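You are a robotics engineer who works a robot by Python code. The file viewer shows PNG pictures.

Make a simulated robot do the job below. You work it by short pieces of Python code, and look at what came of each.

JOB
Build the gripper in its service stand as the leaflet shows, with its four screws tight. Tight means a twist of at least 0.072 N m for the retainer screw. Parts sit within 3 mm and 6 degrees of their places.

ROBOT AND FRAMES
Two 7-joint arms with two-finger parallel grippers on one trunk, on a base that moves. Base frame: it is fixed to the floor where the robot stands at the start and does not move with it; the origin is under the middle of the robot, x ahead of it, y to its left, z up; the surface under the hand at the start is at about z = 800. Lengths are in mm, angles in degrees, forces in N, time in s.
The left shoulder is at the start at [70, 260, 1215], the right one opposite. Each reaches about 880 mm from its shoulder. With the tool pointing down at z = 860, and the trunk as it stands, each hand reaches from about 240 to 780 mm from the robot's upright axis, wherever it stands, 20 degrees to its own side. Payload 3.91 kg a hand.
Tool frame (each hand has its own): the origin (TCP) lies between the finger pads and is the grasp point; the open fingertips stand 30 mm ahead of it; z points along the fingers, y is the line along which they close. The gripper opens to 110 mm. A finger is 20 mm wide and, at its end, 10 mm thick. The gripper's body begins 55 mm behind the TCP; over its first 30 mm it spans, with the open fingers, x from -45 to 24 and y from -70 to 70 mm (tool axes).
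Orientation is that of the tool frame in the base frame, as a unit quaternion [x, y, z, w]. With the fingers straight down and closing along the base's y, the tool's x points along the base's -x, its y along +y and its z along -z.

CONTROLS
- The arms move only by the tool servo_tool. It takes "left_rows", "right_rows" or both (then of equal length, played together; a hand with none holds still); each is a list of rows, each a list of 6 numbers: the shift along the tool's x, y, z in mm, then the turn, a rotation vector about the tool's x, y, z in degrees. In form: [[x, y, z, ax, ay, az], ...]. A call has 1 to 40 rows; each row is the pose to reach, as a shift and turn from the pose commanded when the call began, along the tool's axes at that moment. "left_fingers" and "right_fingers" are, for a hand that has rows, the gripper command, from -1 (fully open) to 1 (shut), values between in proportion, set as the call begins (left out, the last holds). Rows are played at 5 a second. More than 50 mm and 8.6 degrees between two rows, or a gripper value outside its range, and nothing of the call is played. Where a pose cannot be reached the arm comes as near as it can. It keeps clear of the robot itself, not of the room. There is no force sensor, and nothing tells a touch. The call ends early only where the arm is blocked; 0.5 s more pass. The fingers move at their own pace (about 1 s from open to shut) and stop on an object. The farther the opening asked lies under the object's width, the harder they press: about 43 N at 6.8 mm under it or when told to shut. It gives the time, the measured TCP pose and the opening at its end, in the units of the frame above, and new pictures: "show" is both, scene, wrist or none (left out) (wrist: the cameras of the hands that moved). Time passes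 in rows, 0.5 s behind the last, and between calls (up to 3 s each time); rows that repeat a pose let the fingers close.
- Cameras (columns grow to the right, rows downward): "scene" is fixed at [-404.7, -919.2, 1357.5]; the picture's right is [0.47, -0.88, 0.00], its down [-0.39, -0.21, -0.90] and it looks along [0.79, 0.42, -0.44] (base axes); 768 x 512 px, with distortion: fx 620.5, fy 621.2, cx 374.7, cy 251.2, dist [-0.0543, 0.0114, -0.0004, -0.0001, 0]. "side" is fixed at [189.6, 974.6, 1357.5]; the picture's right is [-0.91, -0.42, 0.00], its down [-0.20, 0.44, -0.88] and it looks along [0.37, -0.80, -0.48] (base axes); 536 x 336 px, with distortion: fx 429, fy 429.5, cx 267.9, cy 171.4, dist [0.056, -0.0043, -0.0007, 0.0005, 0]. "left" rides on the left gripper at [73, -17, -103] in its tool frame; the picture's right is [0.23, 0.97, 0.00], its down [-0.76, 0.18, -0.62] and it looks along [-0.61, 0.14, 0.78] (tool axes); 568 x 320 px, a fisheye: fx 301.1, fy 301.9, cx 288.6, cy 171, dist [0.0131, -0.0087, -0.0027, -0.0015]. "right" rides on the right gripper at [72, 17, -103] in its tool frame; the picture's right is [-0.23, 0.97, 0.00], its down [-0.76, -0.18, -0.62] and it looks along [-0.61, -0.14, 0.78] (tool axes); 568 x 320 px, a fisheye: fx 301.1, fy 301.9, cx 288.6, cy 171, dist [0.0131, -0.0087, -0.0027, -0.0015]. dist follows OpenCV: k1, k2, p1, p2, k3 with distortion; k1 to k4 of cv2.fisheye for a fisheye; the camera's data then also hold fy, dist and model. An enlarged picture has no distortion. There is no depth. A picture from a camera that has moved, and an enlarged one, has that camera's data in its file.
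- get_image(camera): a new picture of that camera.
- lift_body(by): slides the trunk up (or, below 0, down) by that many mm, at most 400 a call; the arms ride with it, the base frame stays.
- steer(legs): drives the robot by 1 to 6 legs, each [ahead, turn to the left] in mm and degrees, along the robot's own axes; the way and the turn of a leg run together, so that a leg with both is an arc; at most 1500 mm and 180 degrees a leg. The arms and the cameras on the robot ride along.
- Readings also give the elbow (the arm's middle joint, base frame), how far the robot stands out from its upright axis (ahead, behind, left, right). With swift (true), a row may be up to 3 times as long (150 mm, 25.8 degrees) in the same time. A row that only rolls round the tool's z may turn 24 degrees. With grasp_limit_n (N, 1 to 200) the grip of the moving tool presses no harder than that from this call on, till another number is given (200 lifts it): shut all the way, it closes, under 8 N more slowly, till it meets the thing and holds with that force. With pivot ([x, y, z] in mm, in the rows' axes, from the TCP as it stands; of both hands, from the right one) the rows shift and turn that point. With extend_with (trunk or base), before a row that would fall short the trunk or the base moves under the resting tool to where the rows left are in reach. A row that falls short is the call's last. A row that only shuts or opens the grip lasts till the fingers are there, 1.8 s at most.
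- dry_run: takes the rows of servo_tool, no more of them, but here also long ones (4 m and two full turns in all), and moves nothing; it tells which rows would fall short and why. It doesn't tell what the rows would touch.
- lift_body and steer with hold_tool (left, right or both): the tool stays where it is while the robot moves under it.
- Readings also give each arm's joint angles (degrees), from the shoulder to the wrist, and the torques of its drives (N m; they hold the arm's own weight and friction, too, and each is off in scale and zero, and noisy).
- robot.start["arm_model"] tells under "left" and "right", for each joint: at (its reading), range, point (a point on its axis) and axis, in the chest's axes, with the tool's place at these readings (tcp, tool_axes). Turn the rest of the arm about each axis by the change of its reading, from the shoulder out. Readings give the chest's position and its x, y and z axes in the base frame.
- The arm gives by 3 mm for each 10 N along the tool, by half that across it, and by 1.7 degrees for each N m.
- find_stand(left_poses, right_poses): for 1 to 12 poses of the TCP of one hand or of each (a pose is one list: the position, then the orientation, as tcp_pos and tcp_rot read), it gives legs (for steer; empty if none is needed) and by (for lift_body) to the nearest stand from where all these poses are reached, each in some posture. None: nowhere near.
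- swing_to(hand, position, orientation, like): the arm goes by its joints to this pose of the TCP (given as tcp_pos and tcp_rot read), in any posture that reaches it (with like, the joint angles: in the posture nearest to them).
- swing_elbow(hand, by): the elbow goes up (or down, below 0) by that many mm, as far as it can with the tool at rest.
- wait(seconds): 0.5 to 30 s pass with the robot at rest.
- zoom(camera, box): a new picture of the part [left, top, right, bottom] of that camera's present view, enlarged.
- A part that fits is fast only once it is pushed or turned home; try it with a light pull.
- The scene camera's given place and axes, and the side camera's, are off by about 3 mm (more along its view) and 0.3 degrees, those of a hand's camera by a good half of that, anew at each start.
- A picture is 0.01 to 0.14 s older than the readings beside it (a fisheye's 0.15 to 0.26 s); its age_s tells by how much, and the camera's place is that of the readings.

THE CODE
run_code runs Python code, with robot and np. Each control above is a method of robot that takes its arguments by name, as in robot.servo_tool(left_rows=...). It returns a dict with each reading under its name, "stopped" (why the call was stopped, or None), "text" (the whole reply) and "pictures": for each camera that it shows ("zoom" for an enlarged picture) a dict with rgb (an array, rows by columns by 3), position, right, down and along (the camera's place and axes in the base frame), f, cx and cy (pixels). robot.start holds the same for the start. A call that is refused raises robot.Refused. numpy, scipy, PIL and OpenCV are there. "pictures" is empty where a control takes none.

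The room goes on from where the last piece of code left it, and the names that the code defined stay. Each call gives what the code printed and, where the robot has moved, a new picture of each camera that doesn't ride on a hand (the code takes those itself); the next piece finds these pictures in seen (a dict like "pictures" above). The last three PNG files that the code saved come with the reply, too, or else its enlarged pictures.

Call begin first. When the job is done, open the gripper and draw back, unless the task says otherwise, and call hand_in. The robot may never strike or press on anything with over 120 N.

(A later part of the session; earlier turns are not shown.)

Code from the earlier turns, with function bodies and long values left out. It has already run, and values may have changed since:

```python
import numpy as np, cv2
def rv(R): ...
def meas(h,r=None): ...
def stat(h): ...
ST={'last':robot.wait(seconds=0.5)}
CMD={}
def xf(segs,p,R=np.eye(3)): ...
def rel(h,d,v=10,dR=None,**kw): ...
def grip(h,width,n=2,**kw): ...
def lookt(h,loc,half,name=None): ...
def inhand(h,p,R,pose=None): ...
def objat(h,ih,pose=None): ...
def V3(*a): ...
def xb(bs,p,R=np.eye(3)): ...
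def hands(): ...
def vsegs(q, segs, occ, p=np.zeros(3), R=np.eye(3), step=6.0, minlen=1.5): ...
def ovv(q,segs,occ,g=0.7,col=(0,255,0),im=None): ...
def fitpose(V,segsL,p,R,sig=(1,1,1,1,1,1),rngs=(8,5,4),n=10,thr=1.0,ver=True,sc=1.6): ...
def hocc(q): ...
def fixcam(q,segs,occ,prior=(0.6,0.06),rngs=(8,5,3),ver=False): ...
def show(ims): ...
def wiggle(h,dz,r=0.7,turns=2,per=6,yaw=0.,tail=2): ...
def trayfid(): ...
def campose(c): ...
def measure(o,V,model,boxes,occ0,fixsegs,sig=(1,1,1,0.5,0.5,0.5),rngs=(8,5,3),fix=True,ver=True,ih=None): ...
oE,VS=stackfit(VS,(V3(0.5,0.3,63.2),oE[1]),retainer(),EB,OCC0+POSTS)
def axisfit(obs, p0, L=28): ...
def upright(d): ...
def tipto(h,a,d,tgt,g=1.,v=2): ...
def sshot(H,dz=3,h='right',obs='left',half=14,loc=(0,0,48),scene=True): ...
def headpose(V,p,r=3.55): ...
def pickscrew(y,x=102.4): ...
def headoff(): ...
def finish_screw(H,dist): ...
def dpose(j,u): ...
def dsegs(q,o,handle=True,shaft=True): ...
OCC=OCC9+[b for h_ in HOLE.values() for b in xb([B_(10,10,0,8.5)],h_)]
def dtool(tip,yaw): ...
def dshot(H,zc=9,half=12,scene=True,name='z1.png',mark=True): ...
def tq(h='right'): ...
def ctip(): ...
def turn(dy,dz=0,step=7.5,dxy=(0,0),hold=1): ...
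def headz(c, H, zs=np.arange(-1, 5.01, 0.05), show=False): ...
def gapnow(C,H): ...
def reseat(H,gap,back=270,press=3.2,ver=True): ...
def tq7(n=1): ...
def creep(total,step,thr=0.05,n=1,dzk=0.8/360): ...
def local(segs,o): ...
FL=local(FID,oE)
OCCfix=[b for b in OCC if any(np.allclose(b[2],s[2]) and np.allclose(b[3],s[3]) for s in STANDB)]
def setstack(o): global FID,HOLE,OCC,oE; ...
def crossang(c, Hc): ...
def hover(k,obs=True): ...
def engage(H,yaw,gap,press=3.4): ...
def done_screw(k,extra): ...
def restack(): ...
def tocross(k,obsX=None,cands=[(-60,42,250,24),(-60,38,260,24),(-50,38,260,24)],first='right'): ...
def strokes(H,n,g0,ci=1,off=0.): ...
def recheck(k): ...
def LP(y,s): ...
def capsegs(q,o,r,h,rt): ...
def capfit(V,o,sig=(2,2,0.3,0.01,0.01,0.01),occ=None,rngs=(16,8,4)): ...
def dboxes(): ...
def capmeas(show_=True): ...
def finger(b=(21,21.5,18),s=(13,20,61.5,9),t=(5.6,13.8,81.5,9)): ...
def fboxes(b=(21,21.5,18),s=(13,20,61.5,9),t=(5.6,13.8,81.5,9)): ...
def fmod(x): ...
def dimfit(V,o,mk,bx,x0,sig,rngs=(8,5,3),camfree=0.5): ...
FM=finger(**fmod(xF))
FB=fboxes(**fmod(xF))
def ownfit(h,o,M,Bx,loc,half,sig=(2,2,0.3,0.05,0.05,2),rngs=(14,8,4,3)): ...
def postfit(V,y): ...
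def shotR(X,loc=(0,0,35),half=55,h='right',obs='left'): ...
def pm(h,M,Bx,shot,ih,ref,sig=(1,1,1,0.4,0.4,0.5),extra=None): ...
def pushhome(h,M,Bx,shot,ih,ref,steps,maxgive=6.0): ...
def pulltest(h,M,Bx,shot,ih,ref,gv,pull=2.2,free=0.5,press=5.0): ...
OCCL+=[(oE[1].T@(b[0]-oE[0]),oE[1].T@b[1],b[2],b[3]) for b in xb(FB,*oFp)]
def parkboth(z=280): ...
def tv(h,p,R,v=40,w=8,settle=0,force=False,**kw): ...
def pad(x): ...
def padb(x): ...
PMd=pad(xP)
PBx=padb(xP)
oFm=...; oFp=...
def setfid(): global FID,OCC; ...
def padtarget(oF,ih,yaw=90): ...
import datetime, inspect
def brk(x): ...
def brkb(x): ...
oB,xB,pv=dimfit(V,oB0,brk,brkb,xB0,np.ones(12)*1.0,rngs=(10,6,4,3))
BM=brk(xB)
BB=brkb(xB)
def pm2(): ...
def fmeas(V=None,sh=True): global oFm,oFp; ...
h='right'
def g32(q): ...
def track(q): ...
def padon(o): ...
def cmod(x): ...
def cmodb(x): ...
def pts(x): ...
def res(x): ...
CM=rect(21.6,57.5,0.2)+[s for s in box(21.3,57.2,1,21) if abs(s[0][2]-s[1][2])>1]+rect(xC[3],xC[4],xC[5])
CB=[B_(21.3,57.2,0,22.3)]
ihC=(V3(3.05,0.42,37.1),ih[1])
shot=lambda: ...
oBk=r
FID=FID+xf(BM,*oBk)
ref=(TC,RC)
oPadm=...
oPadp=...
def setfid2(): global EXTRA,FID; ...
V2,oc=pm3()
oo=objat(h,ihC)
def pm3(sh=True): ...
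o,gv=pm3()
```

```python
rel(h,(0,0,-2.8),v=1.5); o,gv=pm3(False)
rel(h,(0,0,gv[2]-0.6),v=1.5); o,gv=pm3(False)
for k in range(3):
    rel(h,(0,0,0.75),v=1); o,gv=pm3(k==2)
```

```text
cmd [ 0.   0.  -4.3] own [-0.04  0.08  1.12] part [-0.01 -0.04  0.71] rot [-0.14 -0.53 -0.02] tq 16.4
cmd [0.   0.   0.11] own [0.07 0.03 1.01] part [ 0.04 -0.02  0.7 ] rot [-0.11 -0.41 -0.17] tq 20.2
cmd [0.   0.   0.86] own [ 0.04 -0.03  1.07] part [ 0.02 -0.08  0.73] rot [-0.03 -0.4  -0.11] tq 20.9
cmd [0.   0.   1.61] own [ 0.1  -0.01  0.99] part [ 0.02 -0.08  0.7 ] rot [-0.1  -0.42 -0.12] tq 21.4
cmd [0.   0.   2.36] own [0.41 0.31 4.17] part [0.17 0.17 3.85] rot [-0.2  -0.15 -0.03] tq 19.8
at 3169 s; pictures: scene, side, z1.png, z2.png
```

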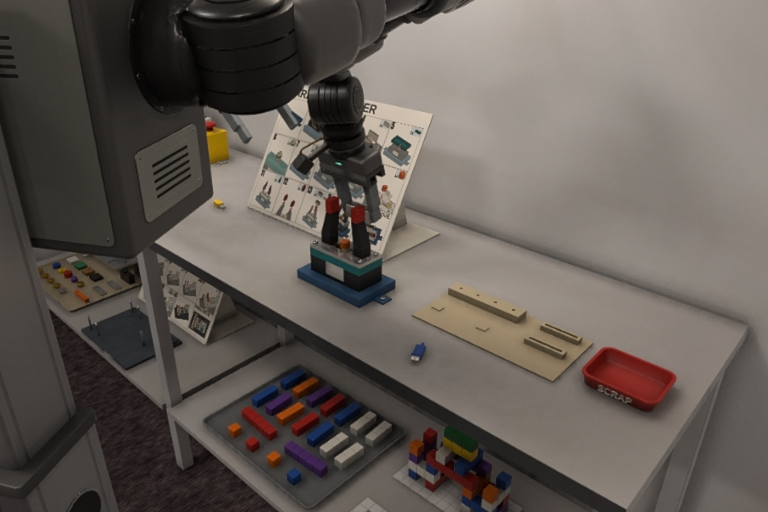

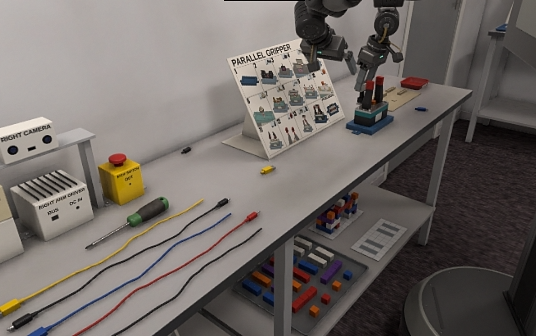

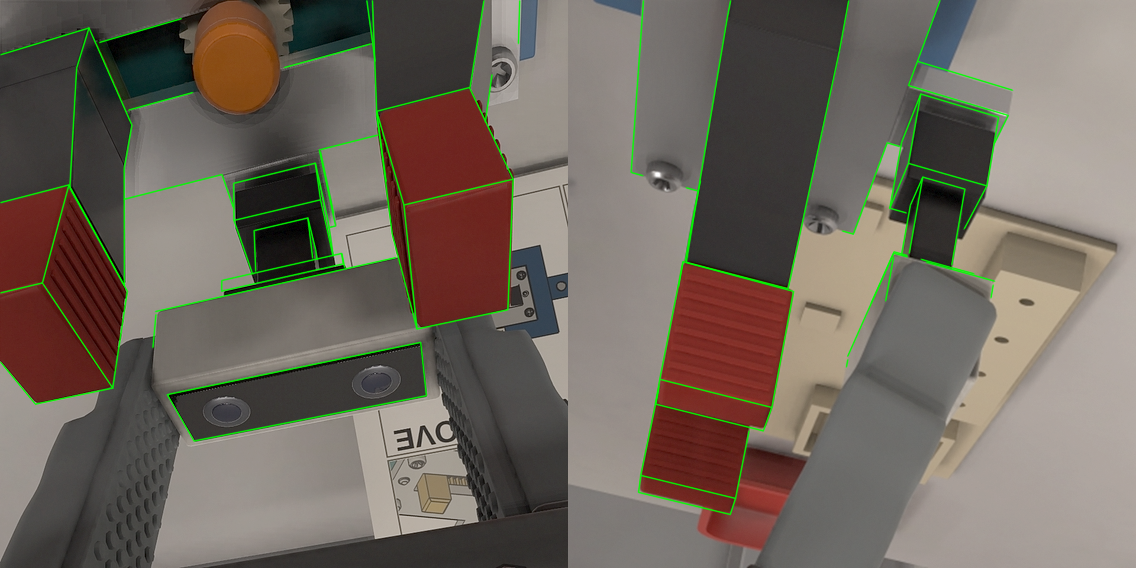

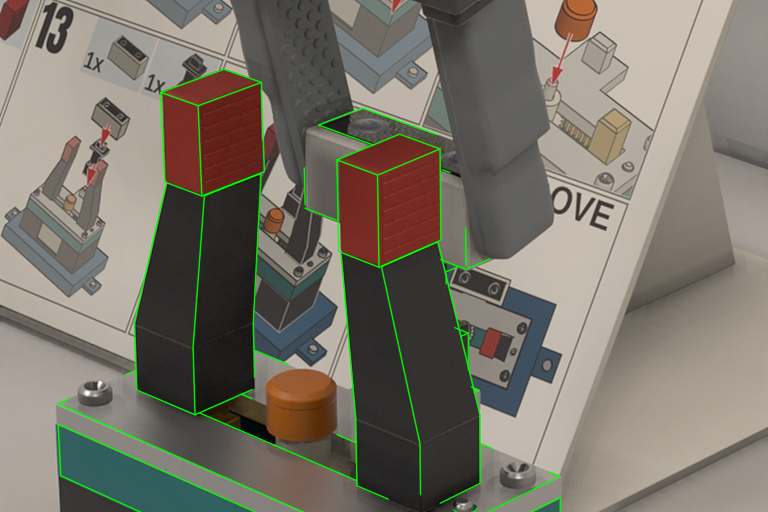

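```python
def brmeas():
    Vs=shot(); oc=objat(h,ihC); V2=[]
    F=xf(FL,*oE)+xf(FM,*oFm)+xf(FM,*oFp)+xf(PMd,*oPadm)+xf(PMd,*oPadp)
    for q in Vs[:2]:
        r=fixcam(q,F,OCC+hands()+xb(CB,*oc),prior=(1.5,0.1),rngs=(16,10,6,4)); V2.append(r if isinstance(r,dict) else q)
    occ=OCCfix+xb(OCCL[:-len(FB)],*oE)+xb(FB,*oFm)+xb(FB,*oFp)+xb(PBx,*oPadm)+xb(PBx,*oPadp)+xb(CB,*objat(h,ihC,campose(V2[0])))
    r,_,ims=measure(oBk,V2,BM,BB,occ,F,sig=(0.5,0.5,3,0.4,0.4,0.5),rngs=(14,10,6,3),fix=False,ver=False)
    print('bracket',r[0]-oBk[0],rv(r[1]@oBk[1].T)); return ims
brmeas()
for s in [1.5,1.5,1.5,2.3]:
    rel(h,(0,0,-s),v=1.5); o,gv=pm3(False)
show(brmeas())
```

```text
bracket [0.17 0.09 0.71] [-0.42 -0.44 -0.23]
cmd [0.   0.   0.86] own [-0.06 -0.11  2.42] part [-0.04 -0.2   2.01] rot [-0.08 -0.3   0.04] tq 20.2
cmd [ 0.    0.   -0.64] own [-0.32 -0.19  1.03] part [-0.22 -0.29  0.59] rot [ 0.02 -0.55  0.02] tq 18.3
cmd [ 0.    0.   -2.14] own [-0.3  -0.22  0.94] part [-0.23 -0.31  0.55] rot [ 0.08 -0.56  0.1 ] tq 18.4
cmd [ 0.    0.   -4.44] own [-0.33 -0.09  0.95] part [-0.2  -0.19  0.48] rot [-0.06 -0.63  0.01] tq 16.7
bracket [-0.41 -0.28 -0.52] [-0.18  0.4  -0.04]
at 3174 s; pictures: scene, side, z1.png
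```

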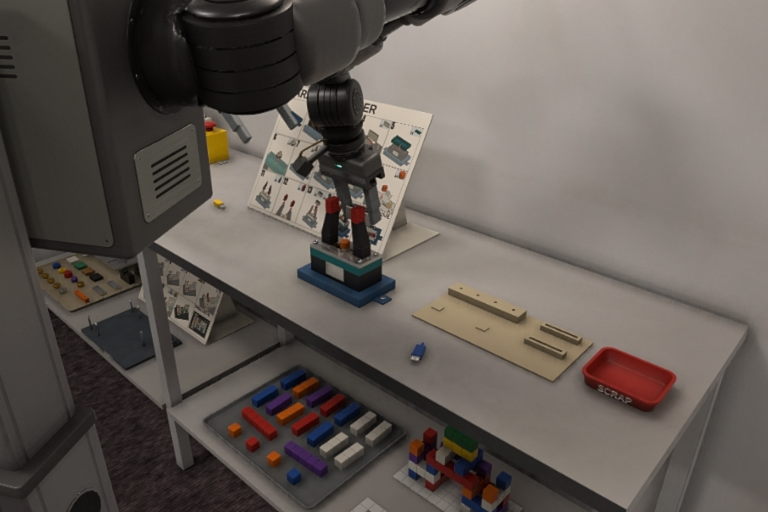

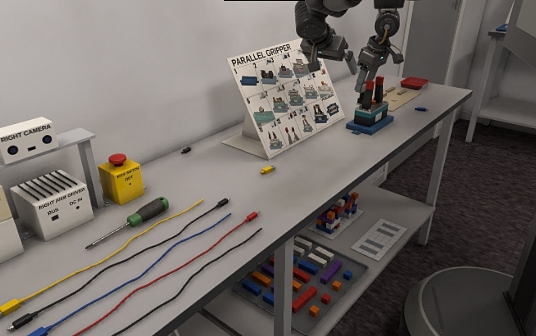

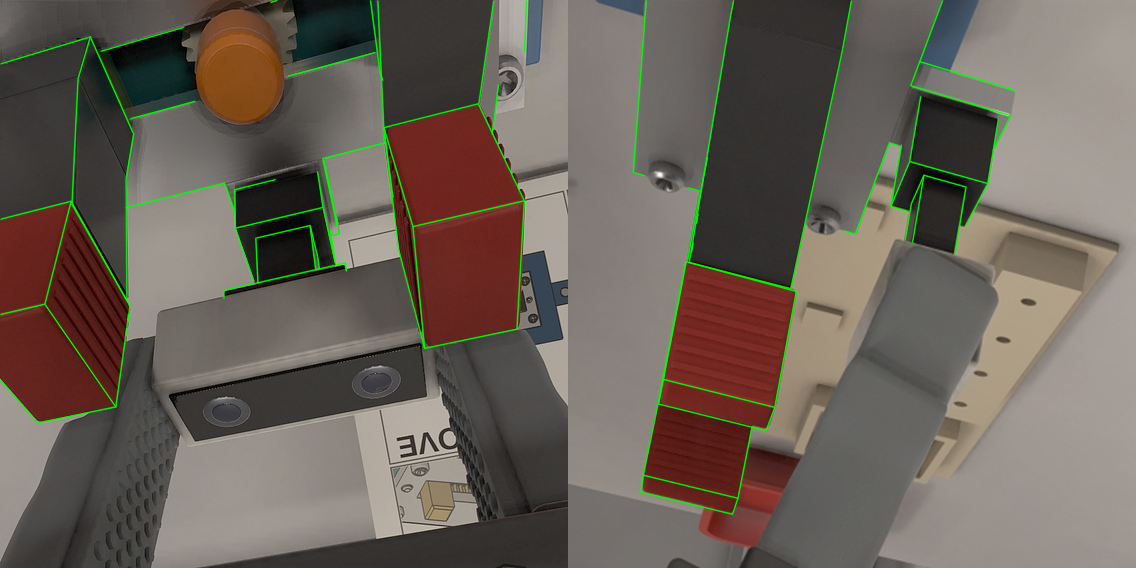

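```python
rel(h,(0,0,4.0),v=1.5); o,gv=pm3(False)
for s in [0.7,0.6]:
    rel(h,(0,0,s),v=1); o,gv=pm3(False)
o,gv=pm3()
```

```text
cmd [ 0.    0.   -0.44] own [-0.37 -0.19  0.98] part [-0.29 -0.29  0.57] rot [ 0.03 -0.64  0.07] tq 17.8
cmd [0.   0.   0.26] own [-0.18 -0.13  1.02] part [-0.07 -0.22  0.57] rot [-0.01 -0.38  0.03] tq 19.6
cmd [0.   0.   0.86] own [ 0.12 -0.08  1.69] part [ 0.12 -0.19  1.32] rot [-0.11 -0.28  0.03] tq 20.5
cmd [0.   0.   0.86] own [ 0.14 -0.09  1.67] part [ 0.13 -0.2   1.31] rot [-0.1  -0.27  0.03] tq 20.5
at 3178 s; pictures: scene, side, z1.png, z2.png
```

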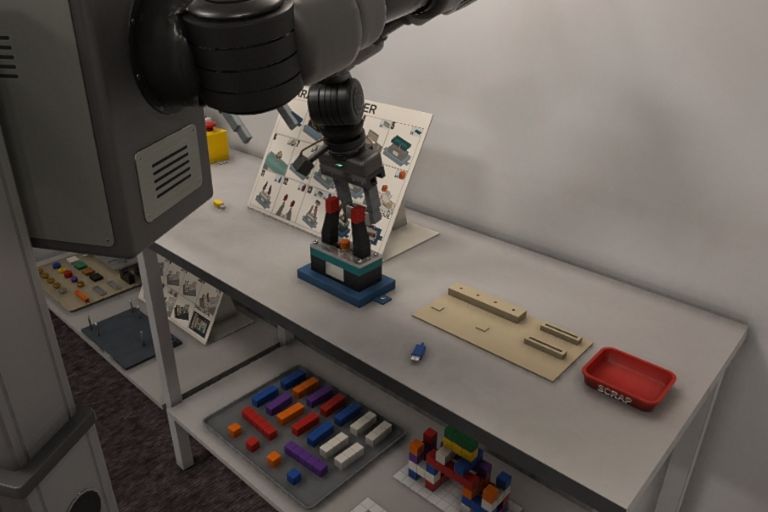

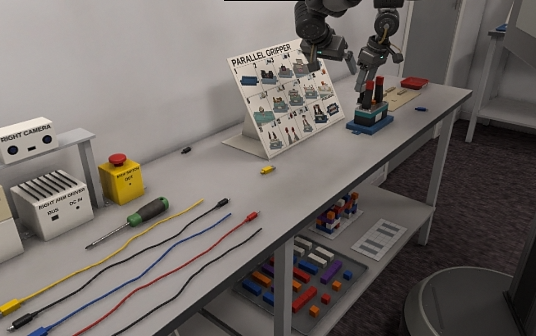

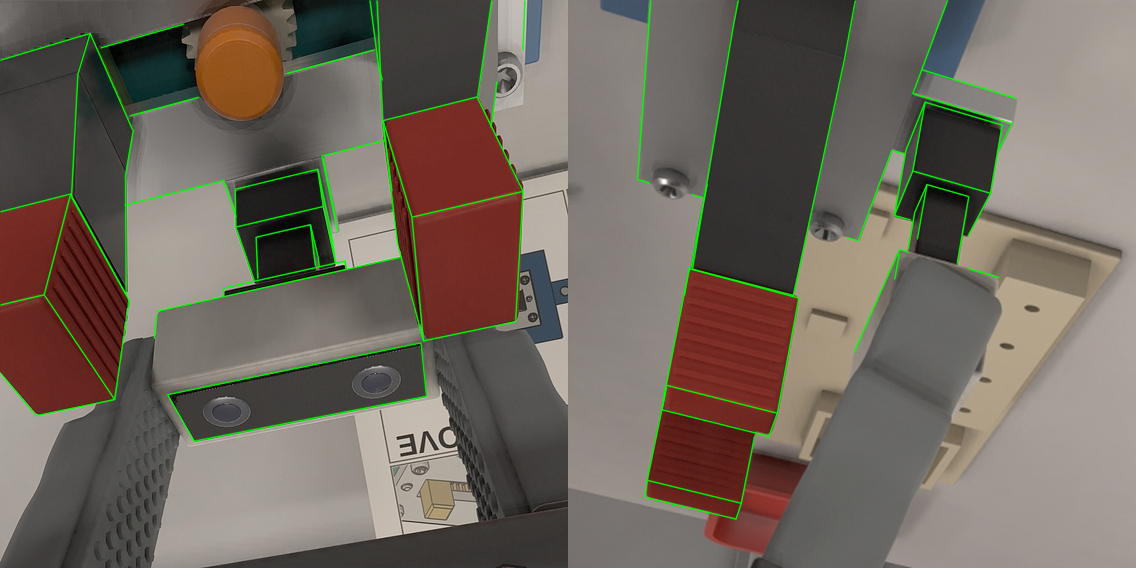

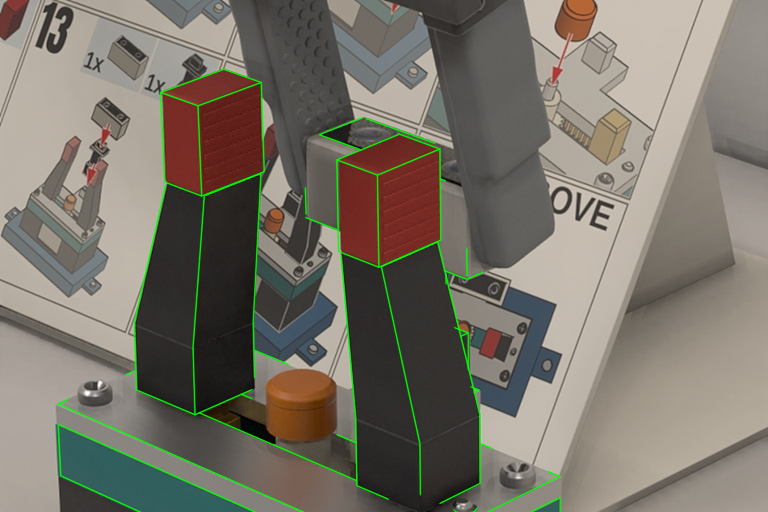

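```python
rel(h,(0.1,0.15,-1.6),v=1.5); o,gv=pm3(False)
wiggle(h,1.0,r=0.5,turns=3); o,gv=pm3(False)
rel(h,(0,0,-5.5),v=2); o,gv=pm3(False)
robot.wait(seconds=1.5)
rel(h,(0,0,7.2),v=3); o,gv=pm3(False)
for s in [0.7,0.6]:
    rel(h,(0,0,s),v=1); o,gv=pm3(False)
```

```text
cmd [ 0.1   0.15 -0.74] own [ 0.05 -0.13  0.96] part [ 0.07 -0.24  0.61] rot [-0.03 -0.37  0.07] tq 19.7
wiggle dev [ 0.52 -1.67  1.15] [ 0.12 -0.28 -0.01]
cmd [ 0.1   0.15 -1.74] own [-0.4  -0.16  1.02] part [-0.26 -0.36  0.51] rot [ 0.07 -0.57  0.16] tq 18.2
cmd [ 0.1   0.15 -7.24] own [-0.71 -0.09  0.93] part [-0.6  -0.22  0.49] rot [-0.01 -1.07  0.08] tq 12.8
cmd [ 0.1   0.15 -0.04] own [-0.16 -0.04  0.98] part [-0.09 -0.14  0.59] rot [-0.06 -0.4   0.  ] tq 19.6
cmd [0.1  0.15 0.66] own [-0.21 -0.16  1.4 ] part [-0.18 -0.23  1.1 ] rot [ 0.03 -0.41  0.09] tq 20.1
cmd [0.1  0.15 1.26] own [-0.   -0.13  2.16] part [ 0.02 -0.23  1.81] rot [-0.   -0.28  0.13] tq 20.2
at 3190 s; pictures: scene, side, 5049_zoom.png, 5050_zoom.png, 5051_zoom.png
```

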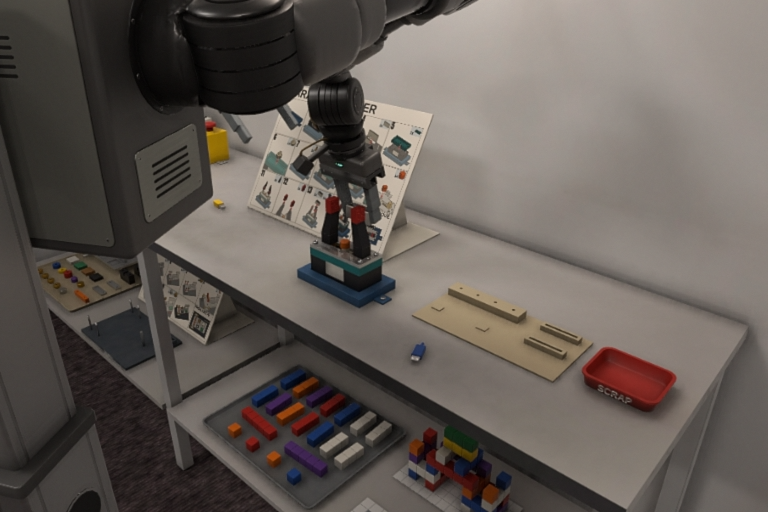

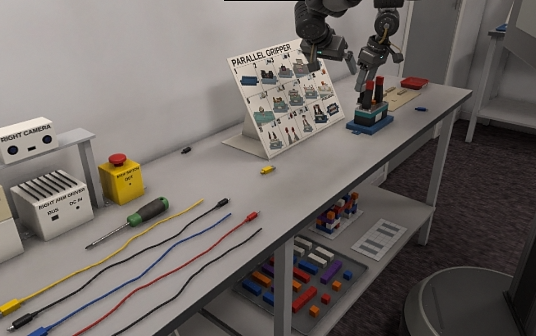

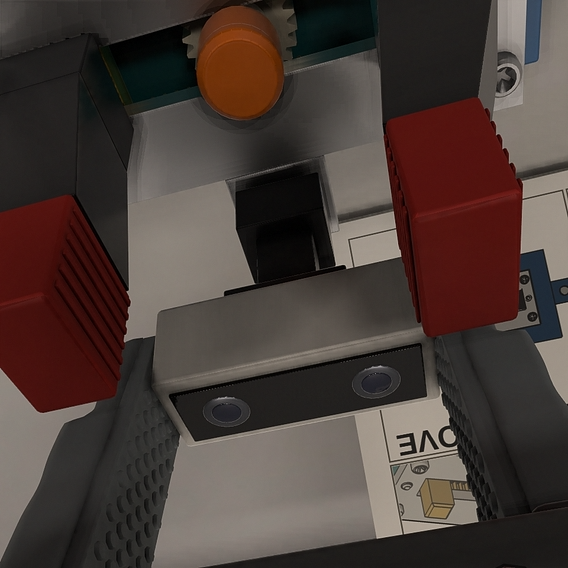

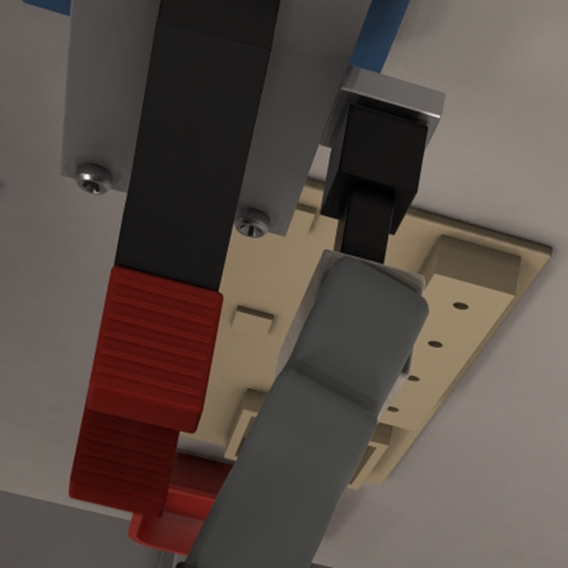

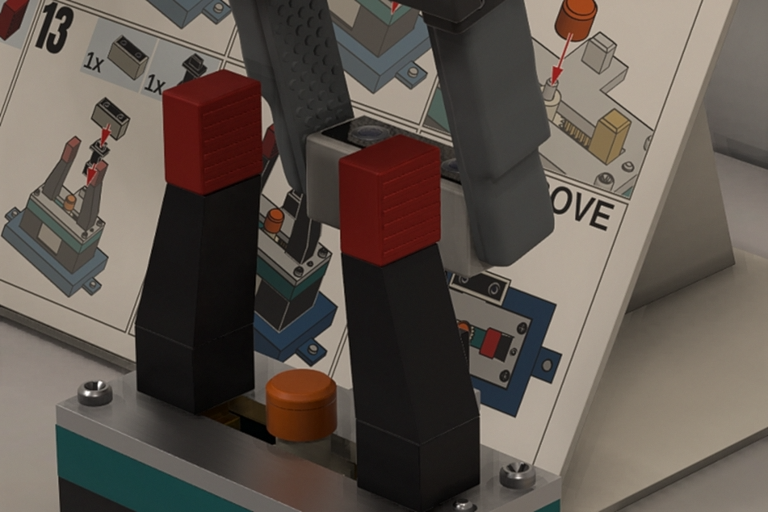

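```python
rel(h,(0,0,7),v=3); o,gv=pm3(False)
rel(h,(0,0,-6),v=2); o,gv=pm3(False)
for s in [1.2,1.2,1.2,1.5]:
    rel(h,(0,0,-s),v=1.5); o,gv=pm3(False)
rel(h,(0,0,2.8),v=2); o,gv=pm3(False)
for s in [0.6,0.5]:
    rel(h,(0,0,s),v=1); o,gv=pm3(False)
```

```text
cmd [0.1  0.15 8.26] own [-0.03 -0.17  9.13] part [-0.16 -0.32  8.69] rot [-0.08 -0.11  0.1 ] tq 20.0
cmd [0.1  0.15 2.26] own [-0.37  0.03  2.87] part [-0.36 -0.09  2.48] rot [-0.19 -0.51  0.08] tq 19.7
cmd [0.1  0.15 1.06] own [-0.11  0.02  2.31] part [-0.1  -0.02  1.96] rot [-0.13 -0.34 -0.01] tq 20.3
cmd [ 0.1   0.15 -0.14] own [-0.03  0.26  0.91] part [-0.05  0.22  0.62] rot [-0.14 -0.35 -0.03] tq 20.3
cmd [ 0.1   0.15 -1.34] own [-0.03  0.25  0.84] part [-0.06  0.22  0.54] rot [-0.12 -0.42 -0.06] tq 19.0
cmd [ 0.1   0.15 -2.84] own [-0.12  0.3   0.91] part [-0.09  0.26  0.54] rot [-0.17 -0.49 -0.11] tq 18.1
cmd [ 0.1   0.15 -0.04] own [0.16 0.23 1.49] part [0.1  0.21 1.25] rot [-0.22 -0.3  -0.22] tq 20.4
cmd [0.1  0.15 0.56] own [0.26 0.17 1.44] part [0.13 0.18 1.24] rot [-0.19 -0.3  -0.2 ] tq 20.4
cmd [0.1  0.15 1.06] own [-0.19 -0.07  2.21] part [-0.06 -0.18  1.79] rot [-0.06 -0.36 -0.06] tq 20.2
at 3201 s; pictures: scene, side, 5095_zoom.png, 5096_zoom.png, 5097_zoom.png
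```

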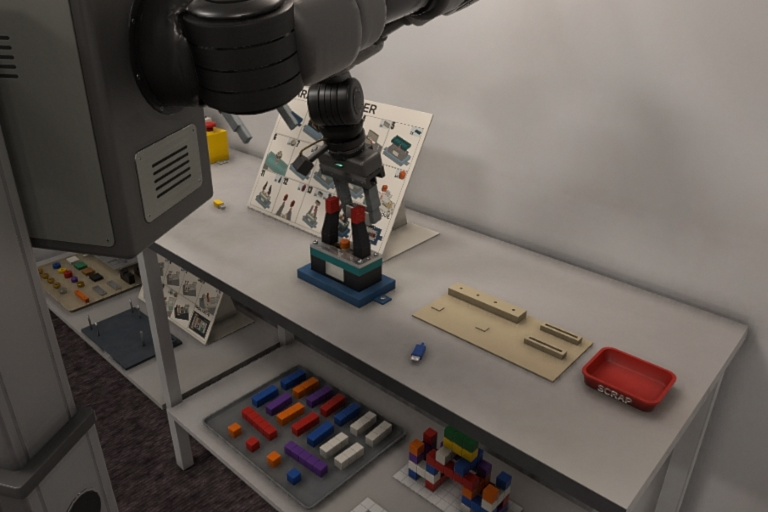

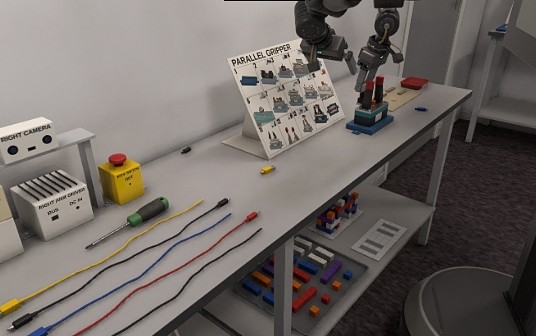

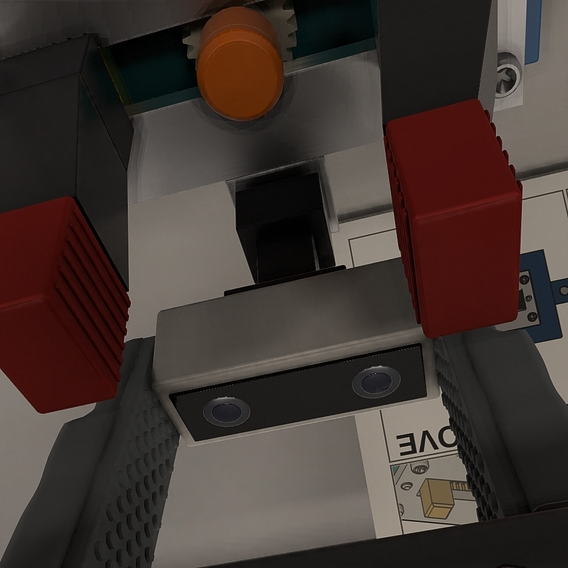

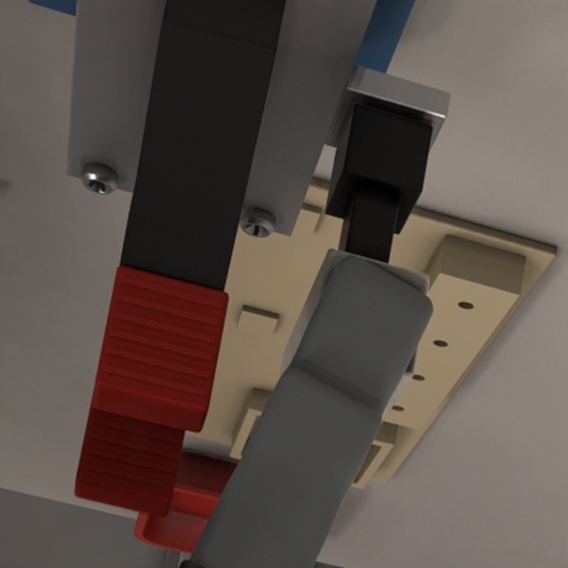

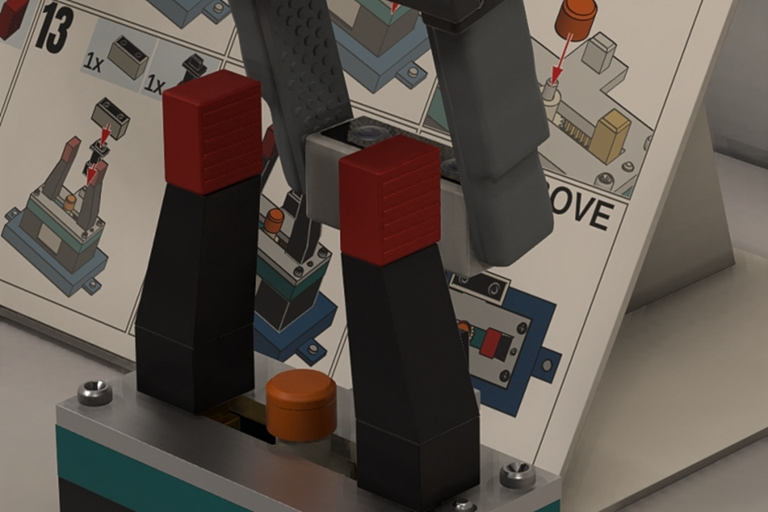

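```python
rel(h,(0,0,11),v=4); rel(h,(0,0,18),v=8); robot.wait(seconds=1.0)
o,gv=pm3()
```

```text
cmd [ 0.1   0.15 30.06] own [-0.58  0.48 31.18] part [-0.52  0.4  30.51] rot [-0.14 -0.08  0.04] tq 20.1
at 3205 s; pictures: scene, side, z1.png, z2.png
```

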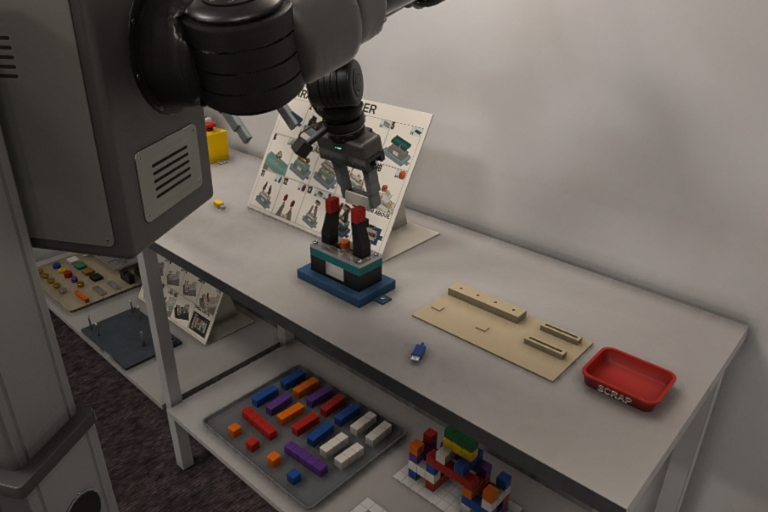

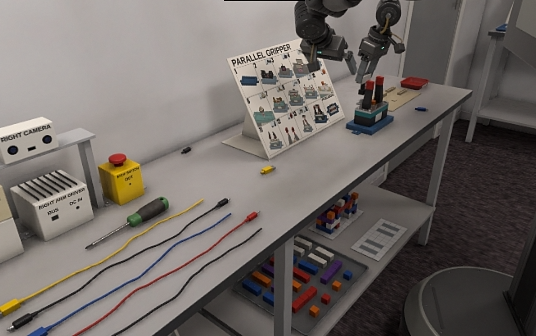

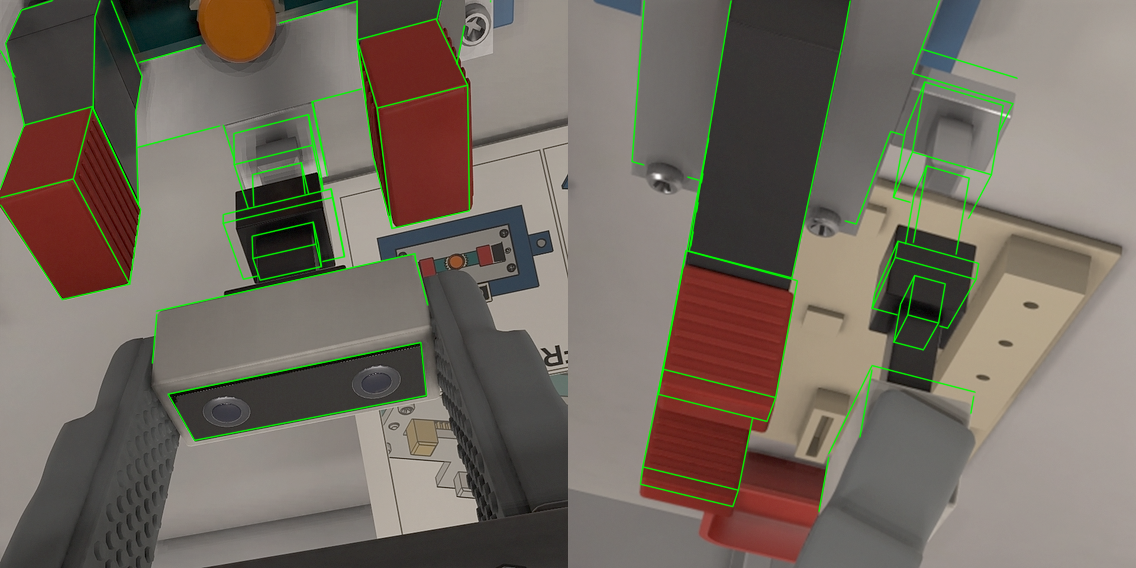

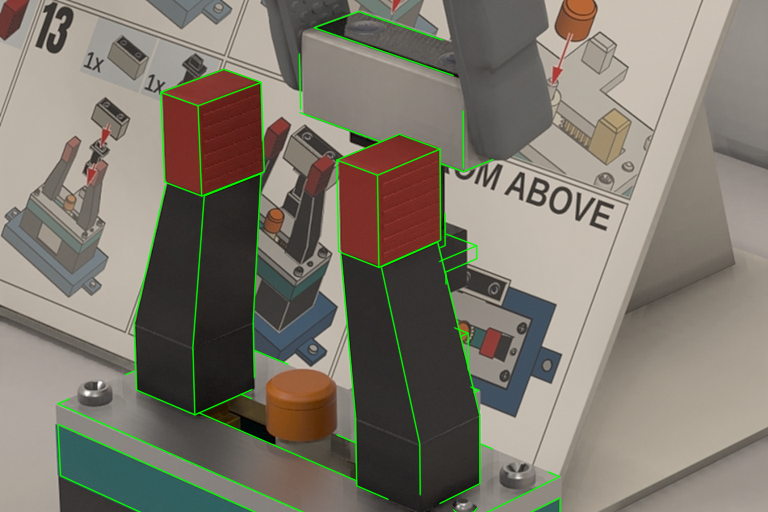

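```python
CM0,CB0=CM,CB
offB=V3(0,0,-xB[8]-0.65)
CM=CM0+xf(brk(xB)[:36],offB); CB=CB0+xb(BB[:3],offB)
EXTRA=xb(PBx,*oPadm)+xb(PBx,*oPadp); setfid(); FID=FID+xf(PMd,*oPadm)+xf(PMd,*oPadp)
rel(h,(0.2,-0.1,-14),v=8); o,gv=pm3(False)
TBm=oE[0]+oE[1]@V3(40.7,0,6.0)
ob=o[0]+o[1]@offB; print('bracket bottom - seat',ob-TBm)
o,gv=pm3()
```

```text
cmd [ 0.3   0.05 16.06] own [-0.88  0.47 17.42] part [-0.91  0.48 16.85] rot [-0.14  0.03 -0.03] tq 20.6
bracket bottom - seat [-1.02  0.59 16.26]
cmd [ 0.3   0.05 16.06] own [-0.89  0.47 17.43] part [-0.91  0.48 16.85] rot [-0.16  0.04 -0.08] tq 20.6
at 3207 s; pictures: scene, side, z1.png, z2.png
```

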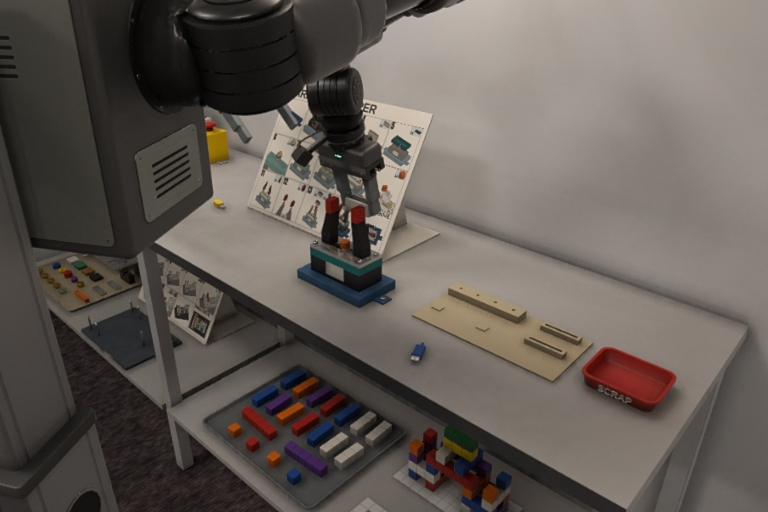

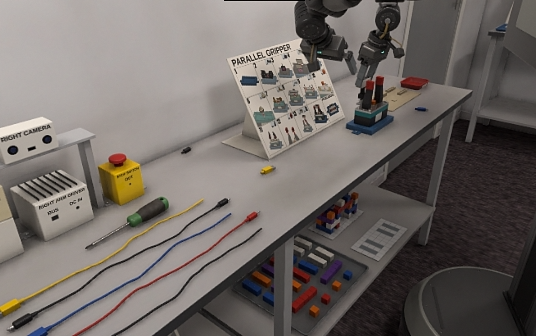

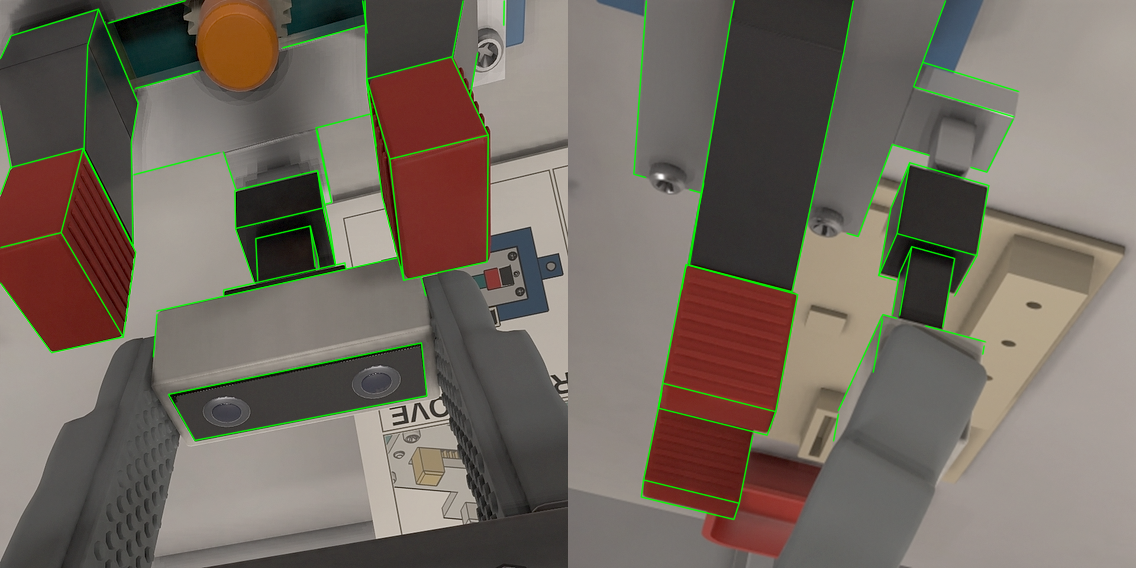

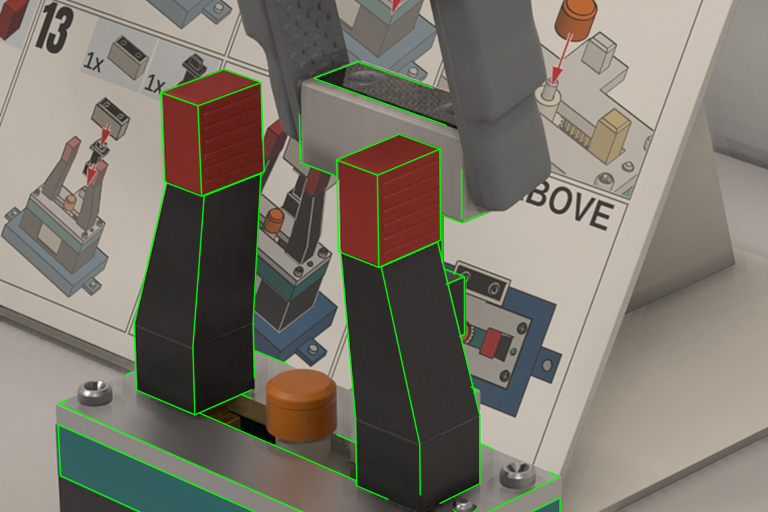

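```python
def bb(o): return o[0]+o[1]@offB-TBm
for k in range(3):
    e=bb(o); 
    if np.abs(e[:2]).max()<0.3: break
    rel(h,(-0.75*e[0],-0.75*e[1],0),v=2); o,gv=pm3(False); print(bb(o))
wiggle(h,8,r=0.3,turns=3); o,gv=pm3(False); print(bb(o))
if gv[2]<1.8:
    for s in [3,2.5,1.5,1.2,1.2,1.5,1.5]:
        rel(h,(0,0,-s),v=1.5); o,gv=pm3(False)
        if gv[2]>3.5: break
```

```text
cmd [ 1.07 -0.39 16.06] own [ 0.05 -0.28 17.06] part [ 0.02 -0.29 16.51] rot [-0.14  0.01 -0.08] tq 20.1
[-0.08 -0.17 15.92]
wiggle dev [-0.79  0.54  0.15] [ 0.1  -0.06 -0.01]
cmd [ 1.07 -0.39  8.06] own [ 0.44 -0.52  9.39] part [ 0.36 -0.48  8.93] rot [ 0.03  0.06 -0.04] tq 20.0
[ 0.22 -0.24  8.34]
cmd [ 1.07 -0.39  5.06] own [ 0.53 -0.34  6.67] part [ 0.45 -0.34  6.23] rot [-0.01  0.17 -0.18] tq 20.5
cmd [ 1.07 -0.39  2.56] own [ 0.53 -0.24  3.85] part [ 0.37 -0.21  3.52] rot [-0.17  0.08  0.05] tq 20.7
cmd [ 1.07 -0.39  1.06] own [ 0.12 -0.43  2.46] part [ 0.02 -0.41  2.1 ] rot [ 0.03 -0.   -0.08] tq 19.9
cmd [ 1.07 -0.39 -0.14] own [ 0.58 -0.52  1.32] part [ 0.44 -0.48  0.96] rot [0.12 0.17 0.01] tq 19.9
cmd [ 1.07 -0.39 -1.34] own [ 0.49 -0.37  0.85] part [ 0.31 -0.34  0.58] rot [ 0.05 -0.04  0.04] tq 19.3
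cmd [ 1.07 -0.39 -2.84] own [ 0.31 -0.24  0.9 ] part [ 0.2  -0.24  0.53] rot [-0.05 -0.1  -0.04] tq 17.9
cmd [ 1.07 -0.39 -4.34] own [ 0.22 -0.17  0.85] part [ 0.11 -0.18  0.46] rot [-0.1  -0.24 -0.1 ] tq 16.0
at 3220 s; pictures: scene, side, 5158_zoom.png, 5159_zoom.png, 5160_zoom.png
```

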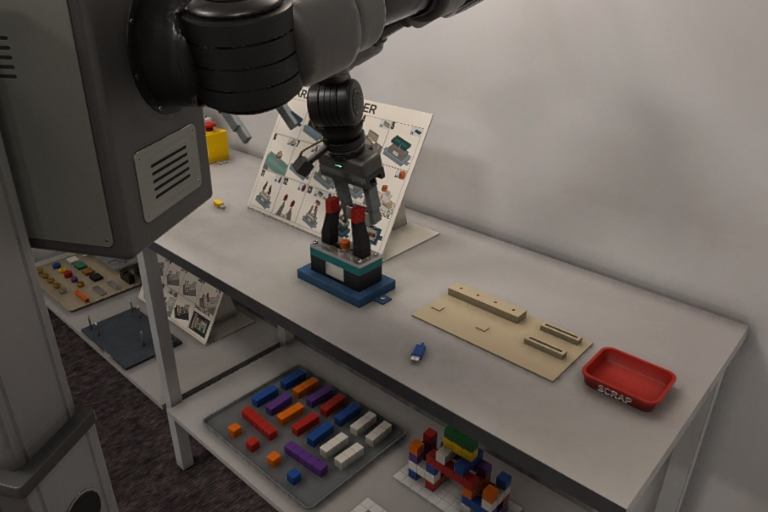

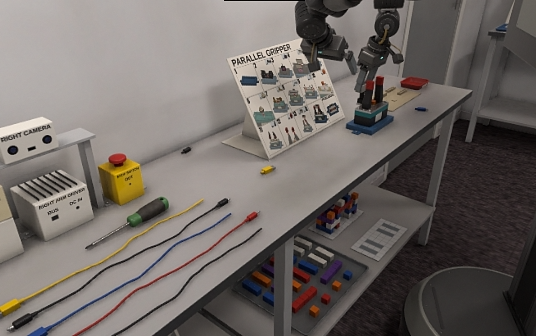

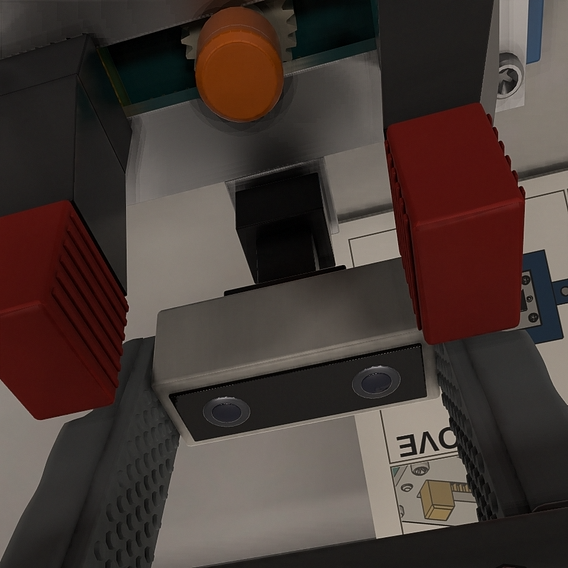

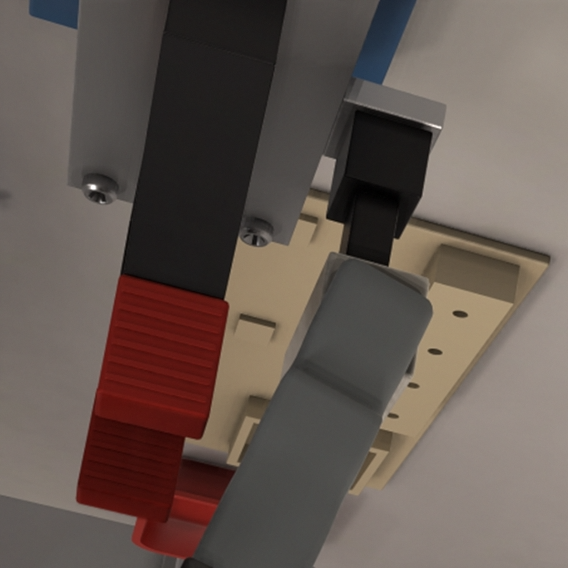

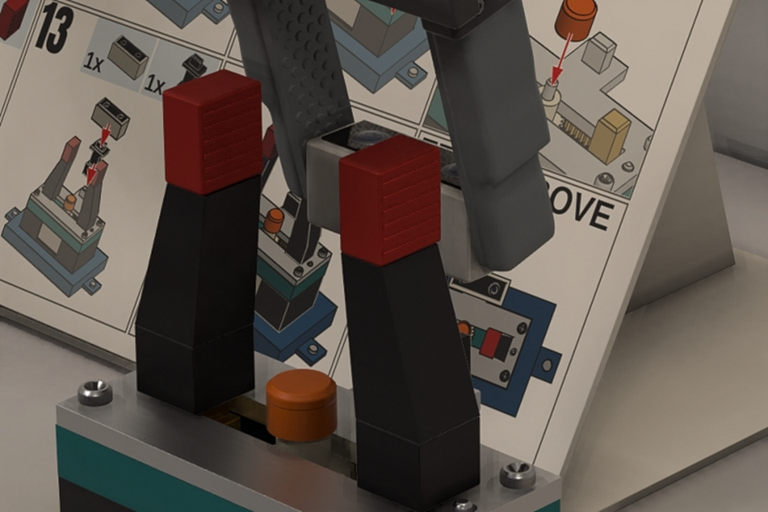

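```python
rel(h,(0,0,3.9),v=2); o,gv=pm3(False)
for s in [0.7,0.6,0.4]:
    rel(h,(0,0,s),v=1); o,gv=pm3(False)
    if o[0][2]-ref[0][2]>1.1: break
```

```text
cmd [ 1.07 -0.39 -0.44] own [ 0.41 -0.21  0.91] part [ 0.26 -0.21  0.57] rot [-0.02  0.03 -0.07] tq 19.8
cmd [ 1.07 -0.39  0.26] own [ 0.54 -0.15  1.23] part [ 0.36 -0.14  0.95] rot [-0.09  0.07 -0.03] tq 20.3
cmd [ 1.07 -0.39  0.86] own [ 0.71 -0.4   1.68] part [ 0.54 -0.37  1.42] rot [0.01 0.21 0.02] tq 21.5
at 3224 s; pictures: scene, side, 5174_zoom.png, 5175_zoom.png, 5176_zoom.png
```

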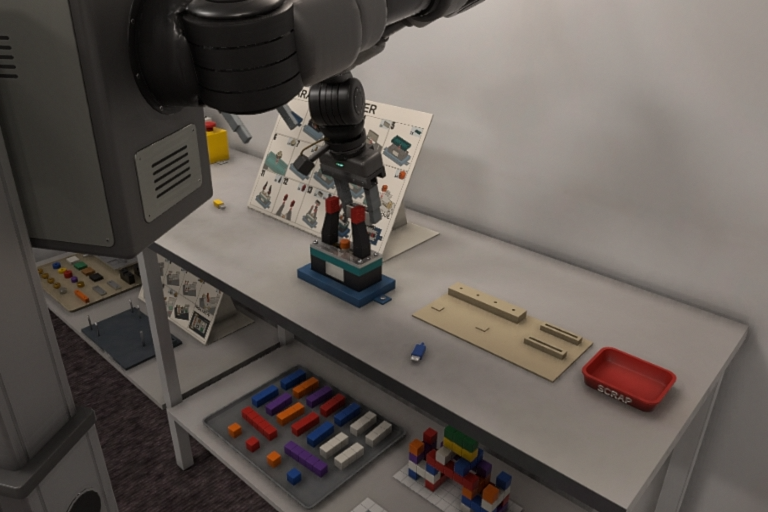

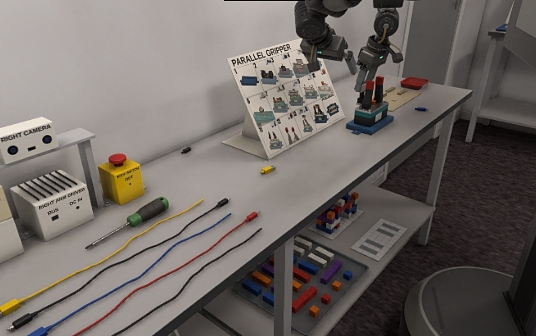

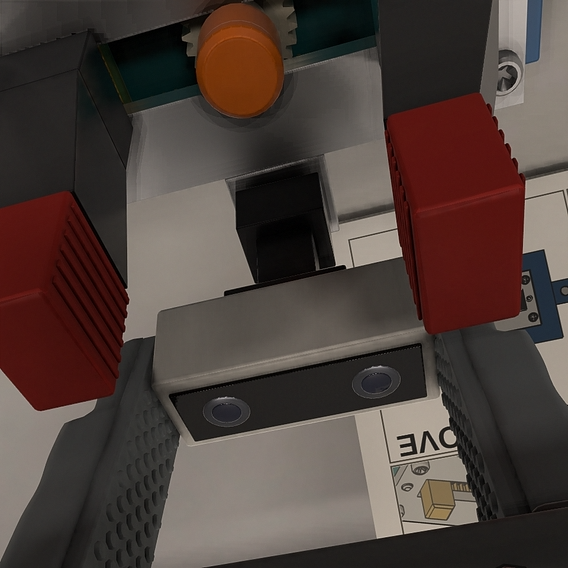

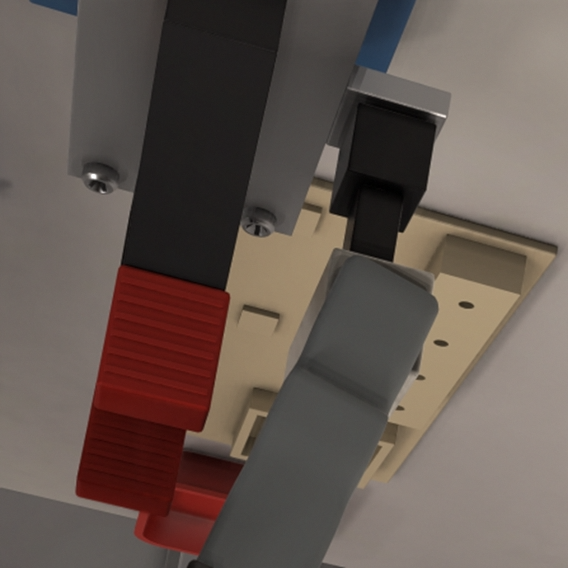

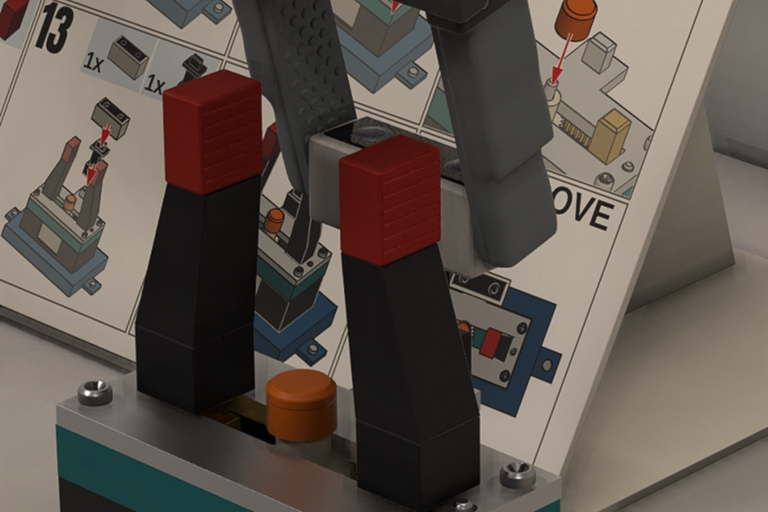

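```python
rel(h,(-0.4,0.2,-2.0),v=2); o,gv=pm3(False)
grip(h,68,5); robot.wait(seconds=2)
def ownC():
    q=lookt(h,(3,0,30),52); 
    oo=objat(h,ihC,q['tool'])
    for k in range(2): oo=fitpose([q],vsegs(q,CM,hocc(q)+xb(CB,*oo),*oo),*oo,n=8,sig=(1,1,0.5,0.5,0.5,0.5),rngs=(8,5,3),ver=k==1)
    ih=inhand(h,*oo,q['tool']); print('in hand',ih[0],'vs',ihC[0],'rot',rv(ih[1]@ihC[1].T)); return ih
ih_=ownC()
grip(h,0,8,grasp_limit_n=45); stat(h)
ih_=ownC()
o,gv=pm3(False)
rel(h,(0,0,-3.5),v=2); o,gv=pm3(False)
rel(h,(0,0,4.2),v=2); o,gv=pm3(False)
for s in [0.7,0.6,0.4]:
    rel(h,(0,0,s),v=1); o,gv=pm3(False)
    if o[0][2]-ref[0][2]>1.1: break
```

```text
cmd [ 0.67 -0.19 -1.14] own [ 0.29 -0.4   0.88] part [ 0.18 -0.37  0.53] rot [ 0.05 -0.16 -0.03] tq 18.8
fit d [-0.09  0.01  0.12  0.01 -0.09  0.04] n 231 med 0.42 inl 0.89
in hand [ 3.08  0.61 36.16] vs [ 3.05  0.42 37.1 ] rot [-0.13 -0.48  0.11]
right p [ 35.93  -2.41 148.2 ] ypr [-0.26 15.18  0.04] w 56.8 q [103.1, 29.6, -125.3, 119.4, -66.0, -17.1, -154.0] dcmd [-0.34 -1.41  0.35]
fit d [-0.12  0.01  0.16  0.01 -0.11  0.04] n 230 med 0.43 inl 0.88
in hand [ 3.31  0.5  35.89] vs [ 3.05  0.42 37.1 ] rot [-0.11 -0.55  0.12]
cmd [ 0.67 -0.19 -1.14] own [ 0.55 -0.38 -0.45] part [ 0.03 -0.38  0.35] rot [ 0.06 -0.03 -0.05] tq 19.8
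cmd [ 0.67 -0.19 -4.64] own [ 0.46 -0.2  -0.48] part [-0.05 -0.22  0.28] rot [ 0.   -0.22 -0.04] tq 17.1
cmd [ 0.67 -0.19 -0.44] own [ 0.18 -0.49  0.71] part [-0.42 -0.47  1.64] rot [ 0.19 -0.32  0.13] tq 20.0
cmd [ 0.67 -0.19  0.26] own [ 0.49 -0.45  1.29] part [-0.08 -0.44  2.21] rot [ 0.14 -0.25 -0.06] tq 20.4
at 3236 s; pictures: scene, side, 5205_zoom.png, 5206_zoom.png, 5207_zoom.png
```

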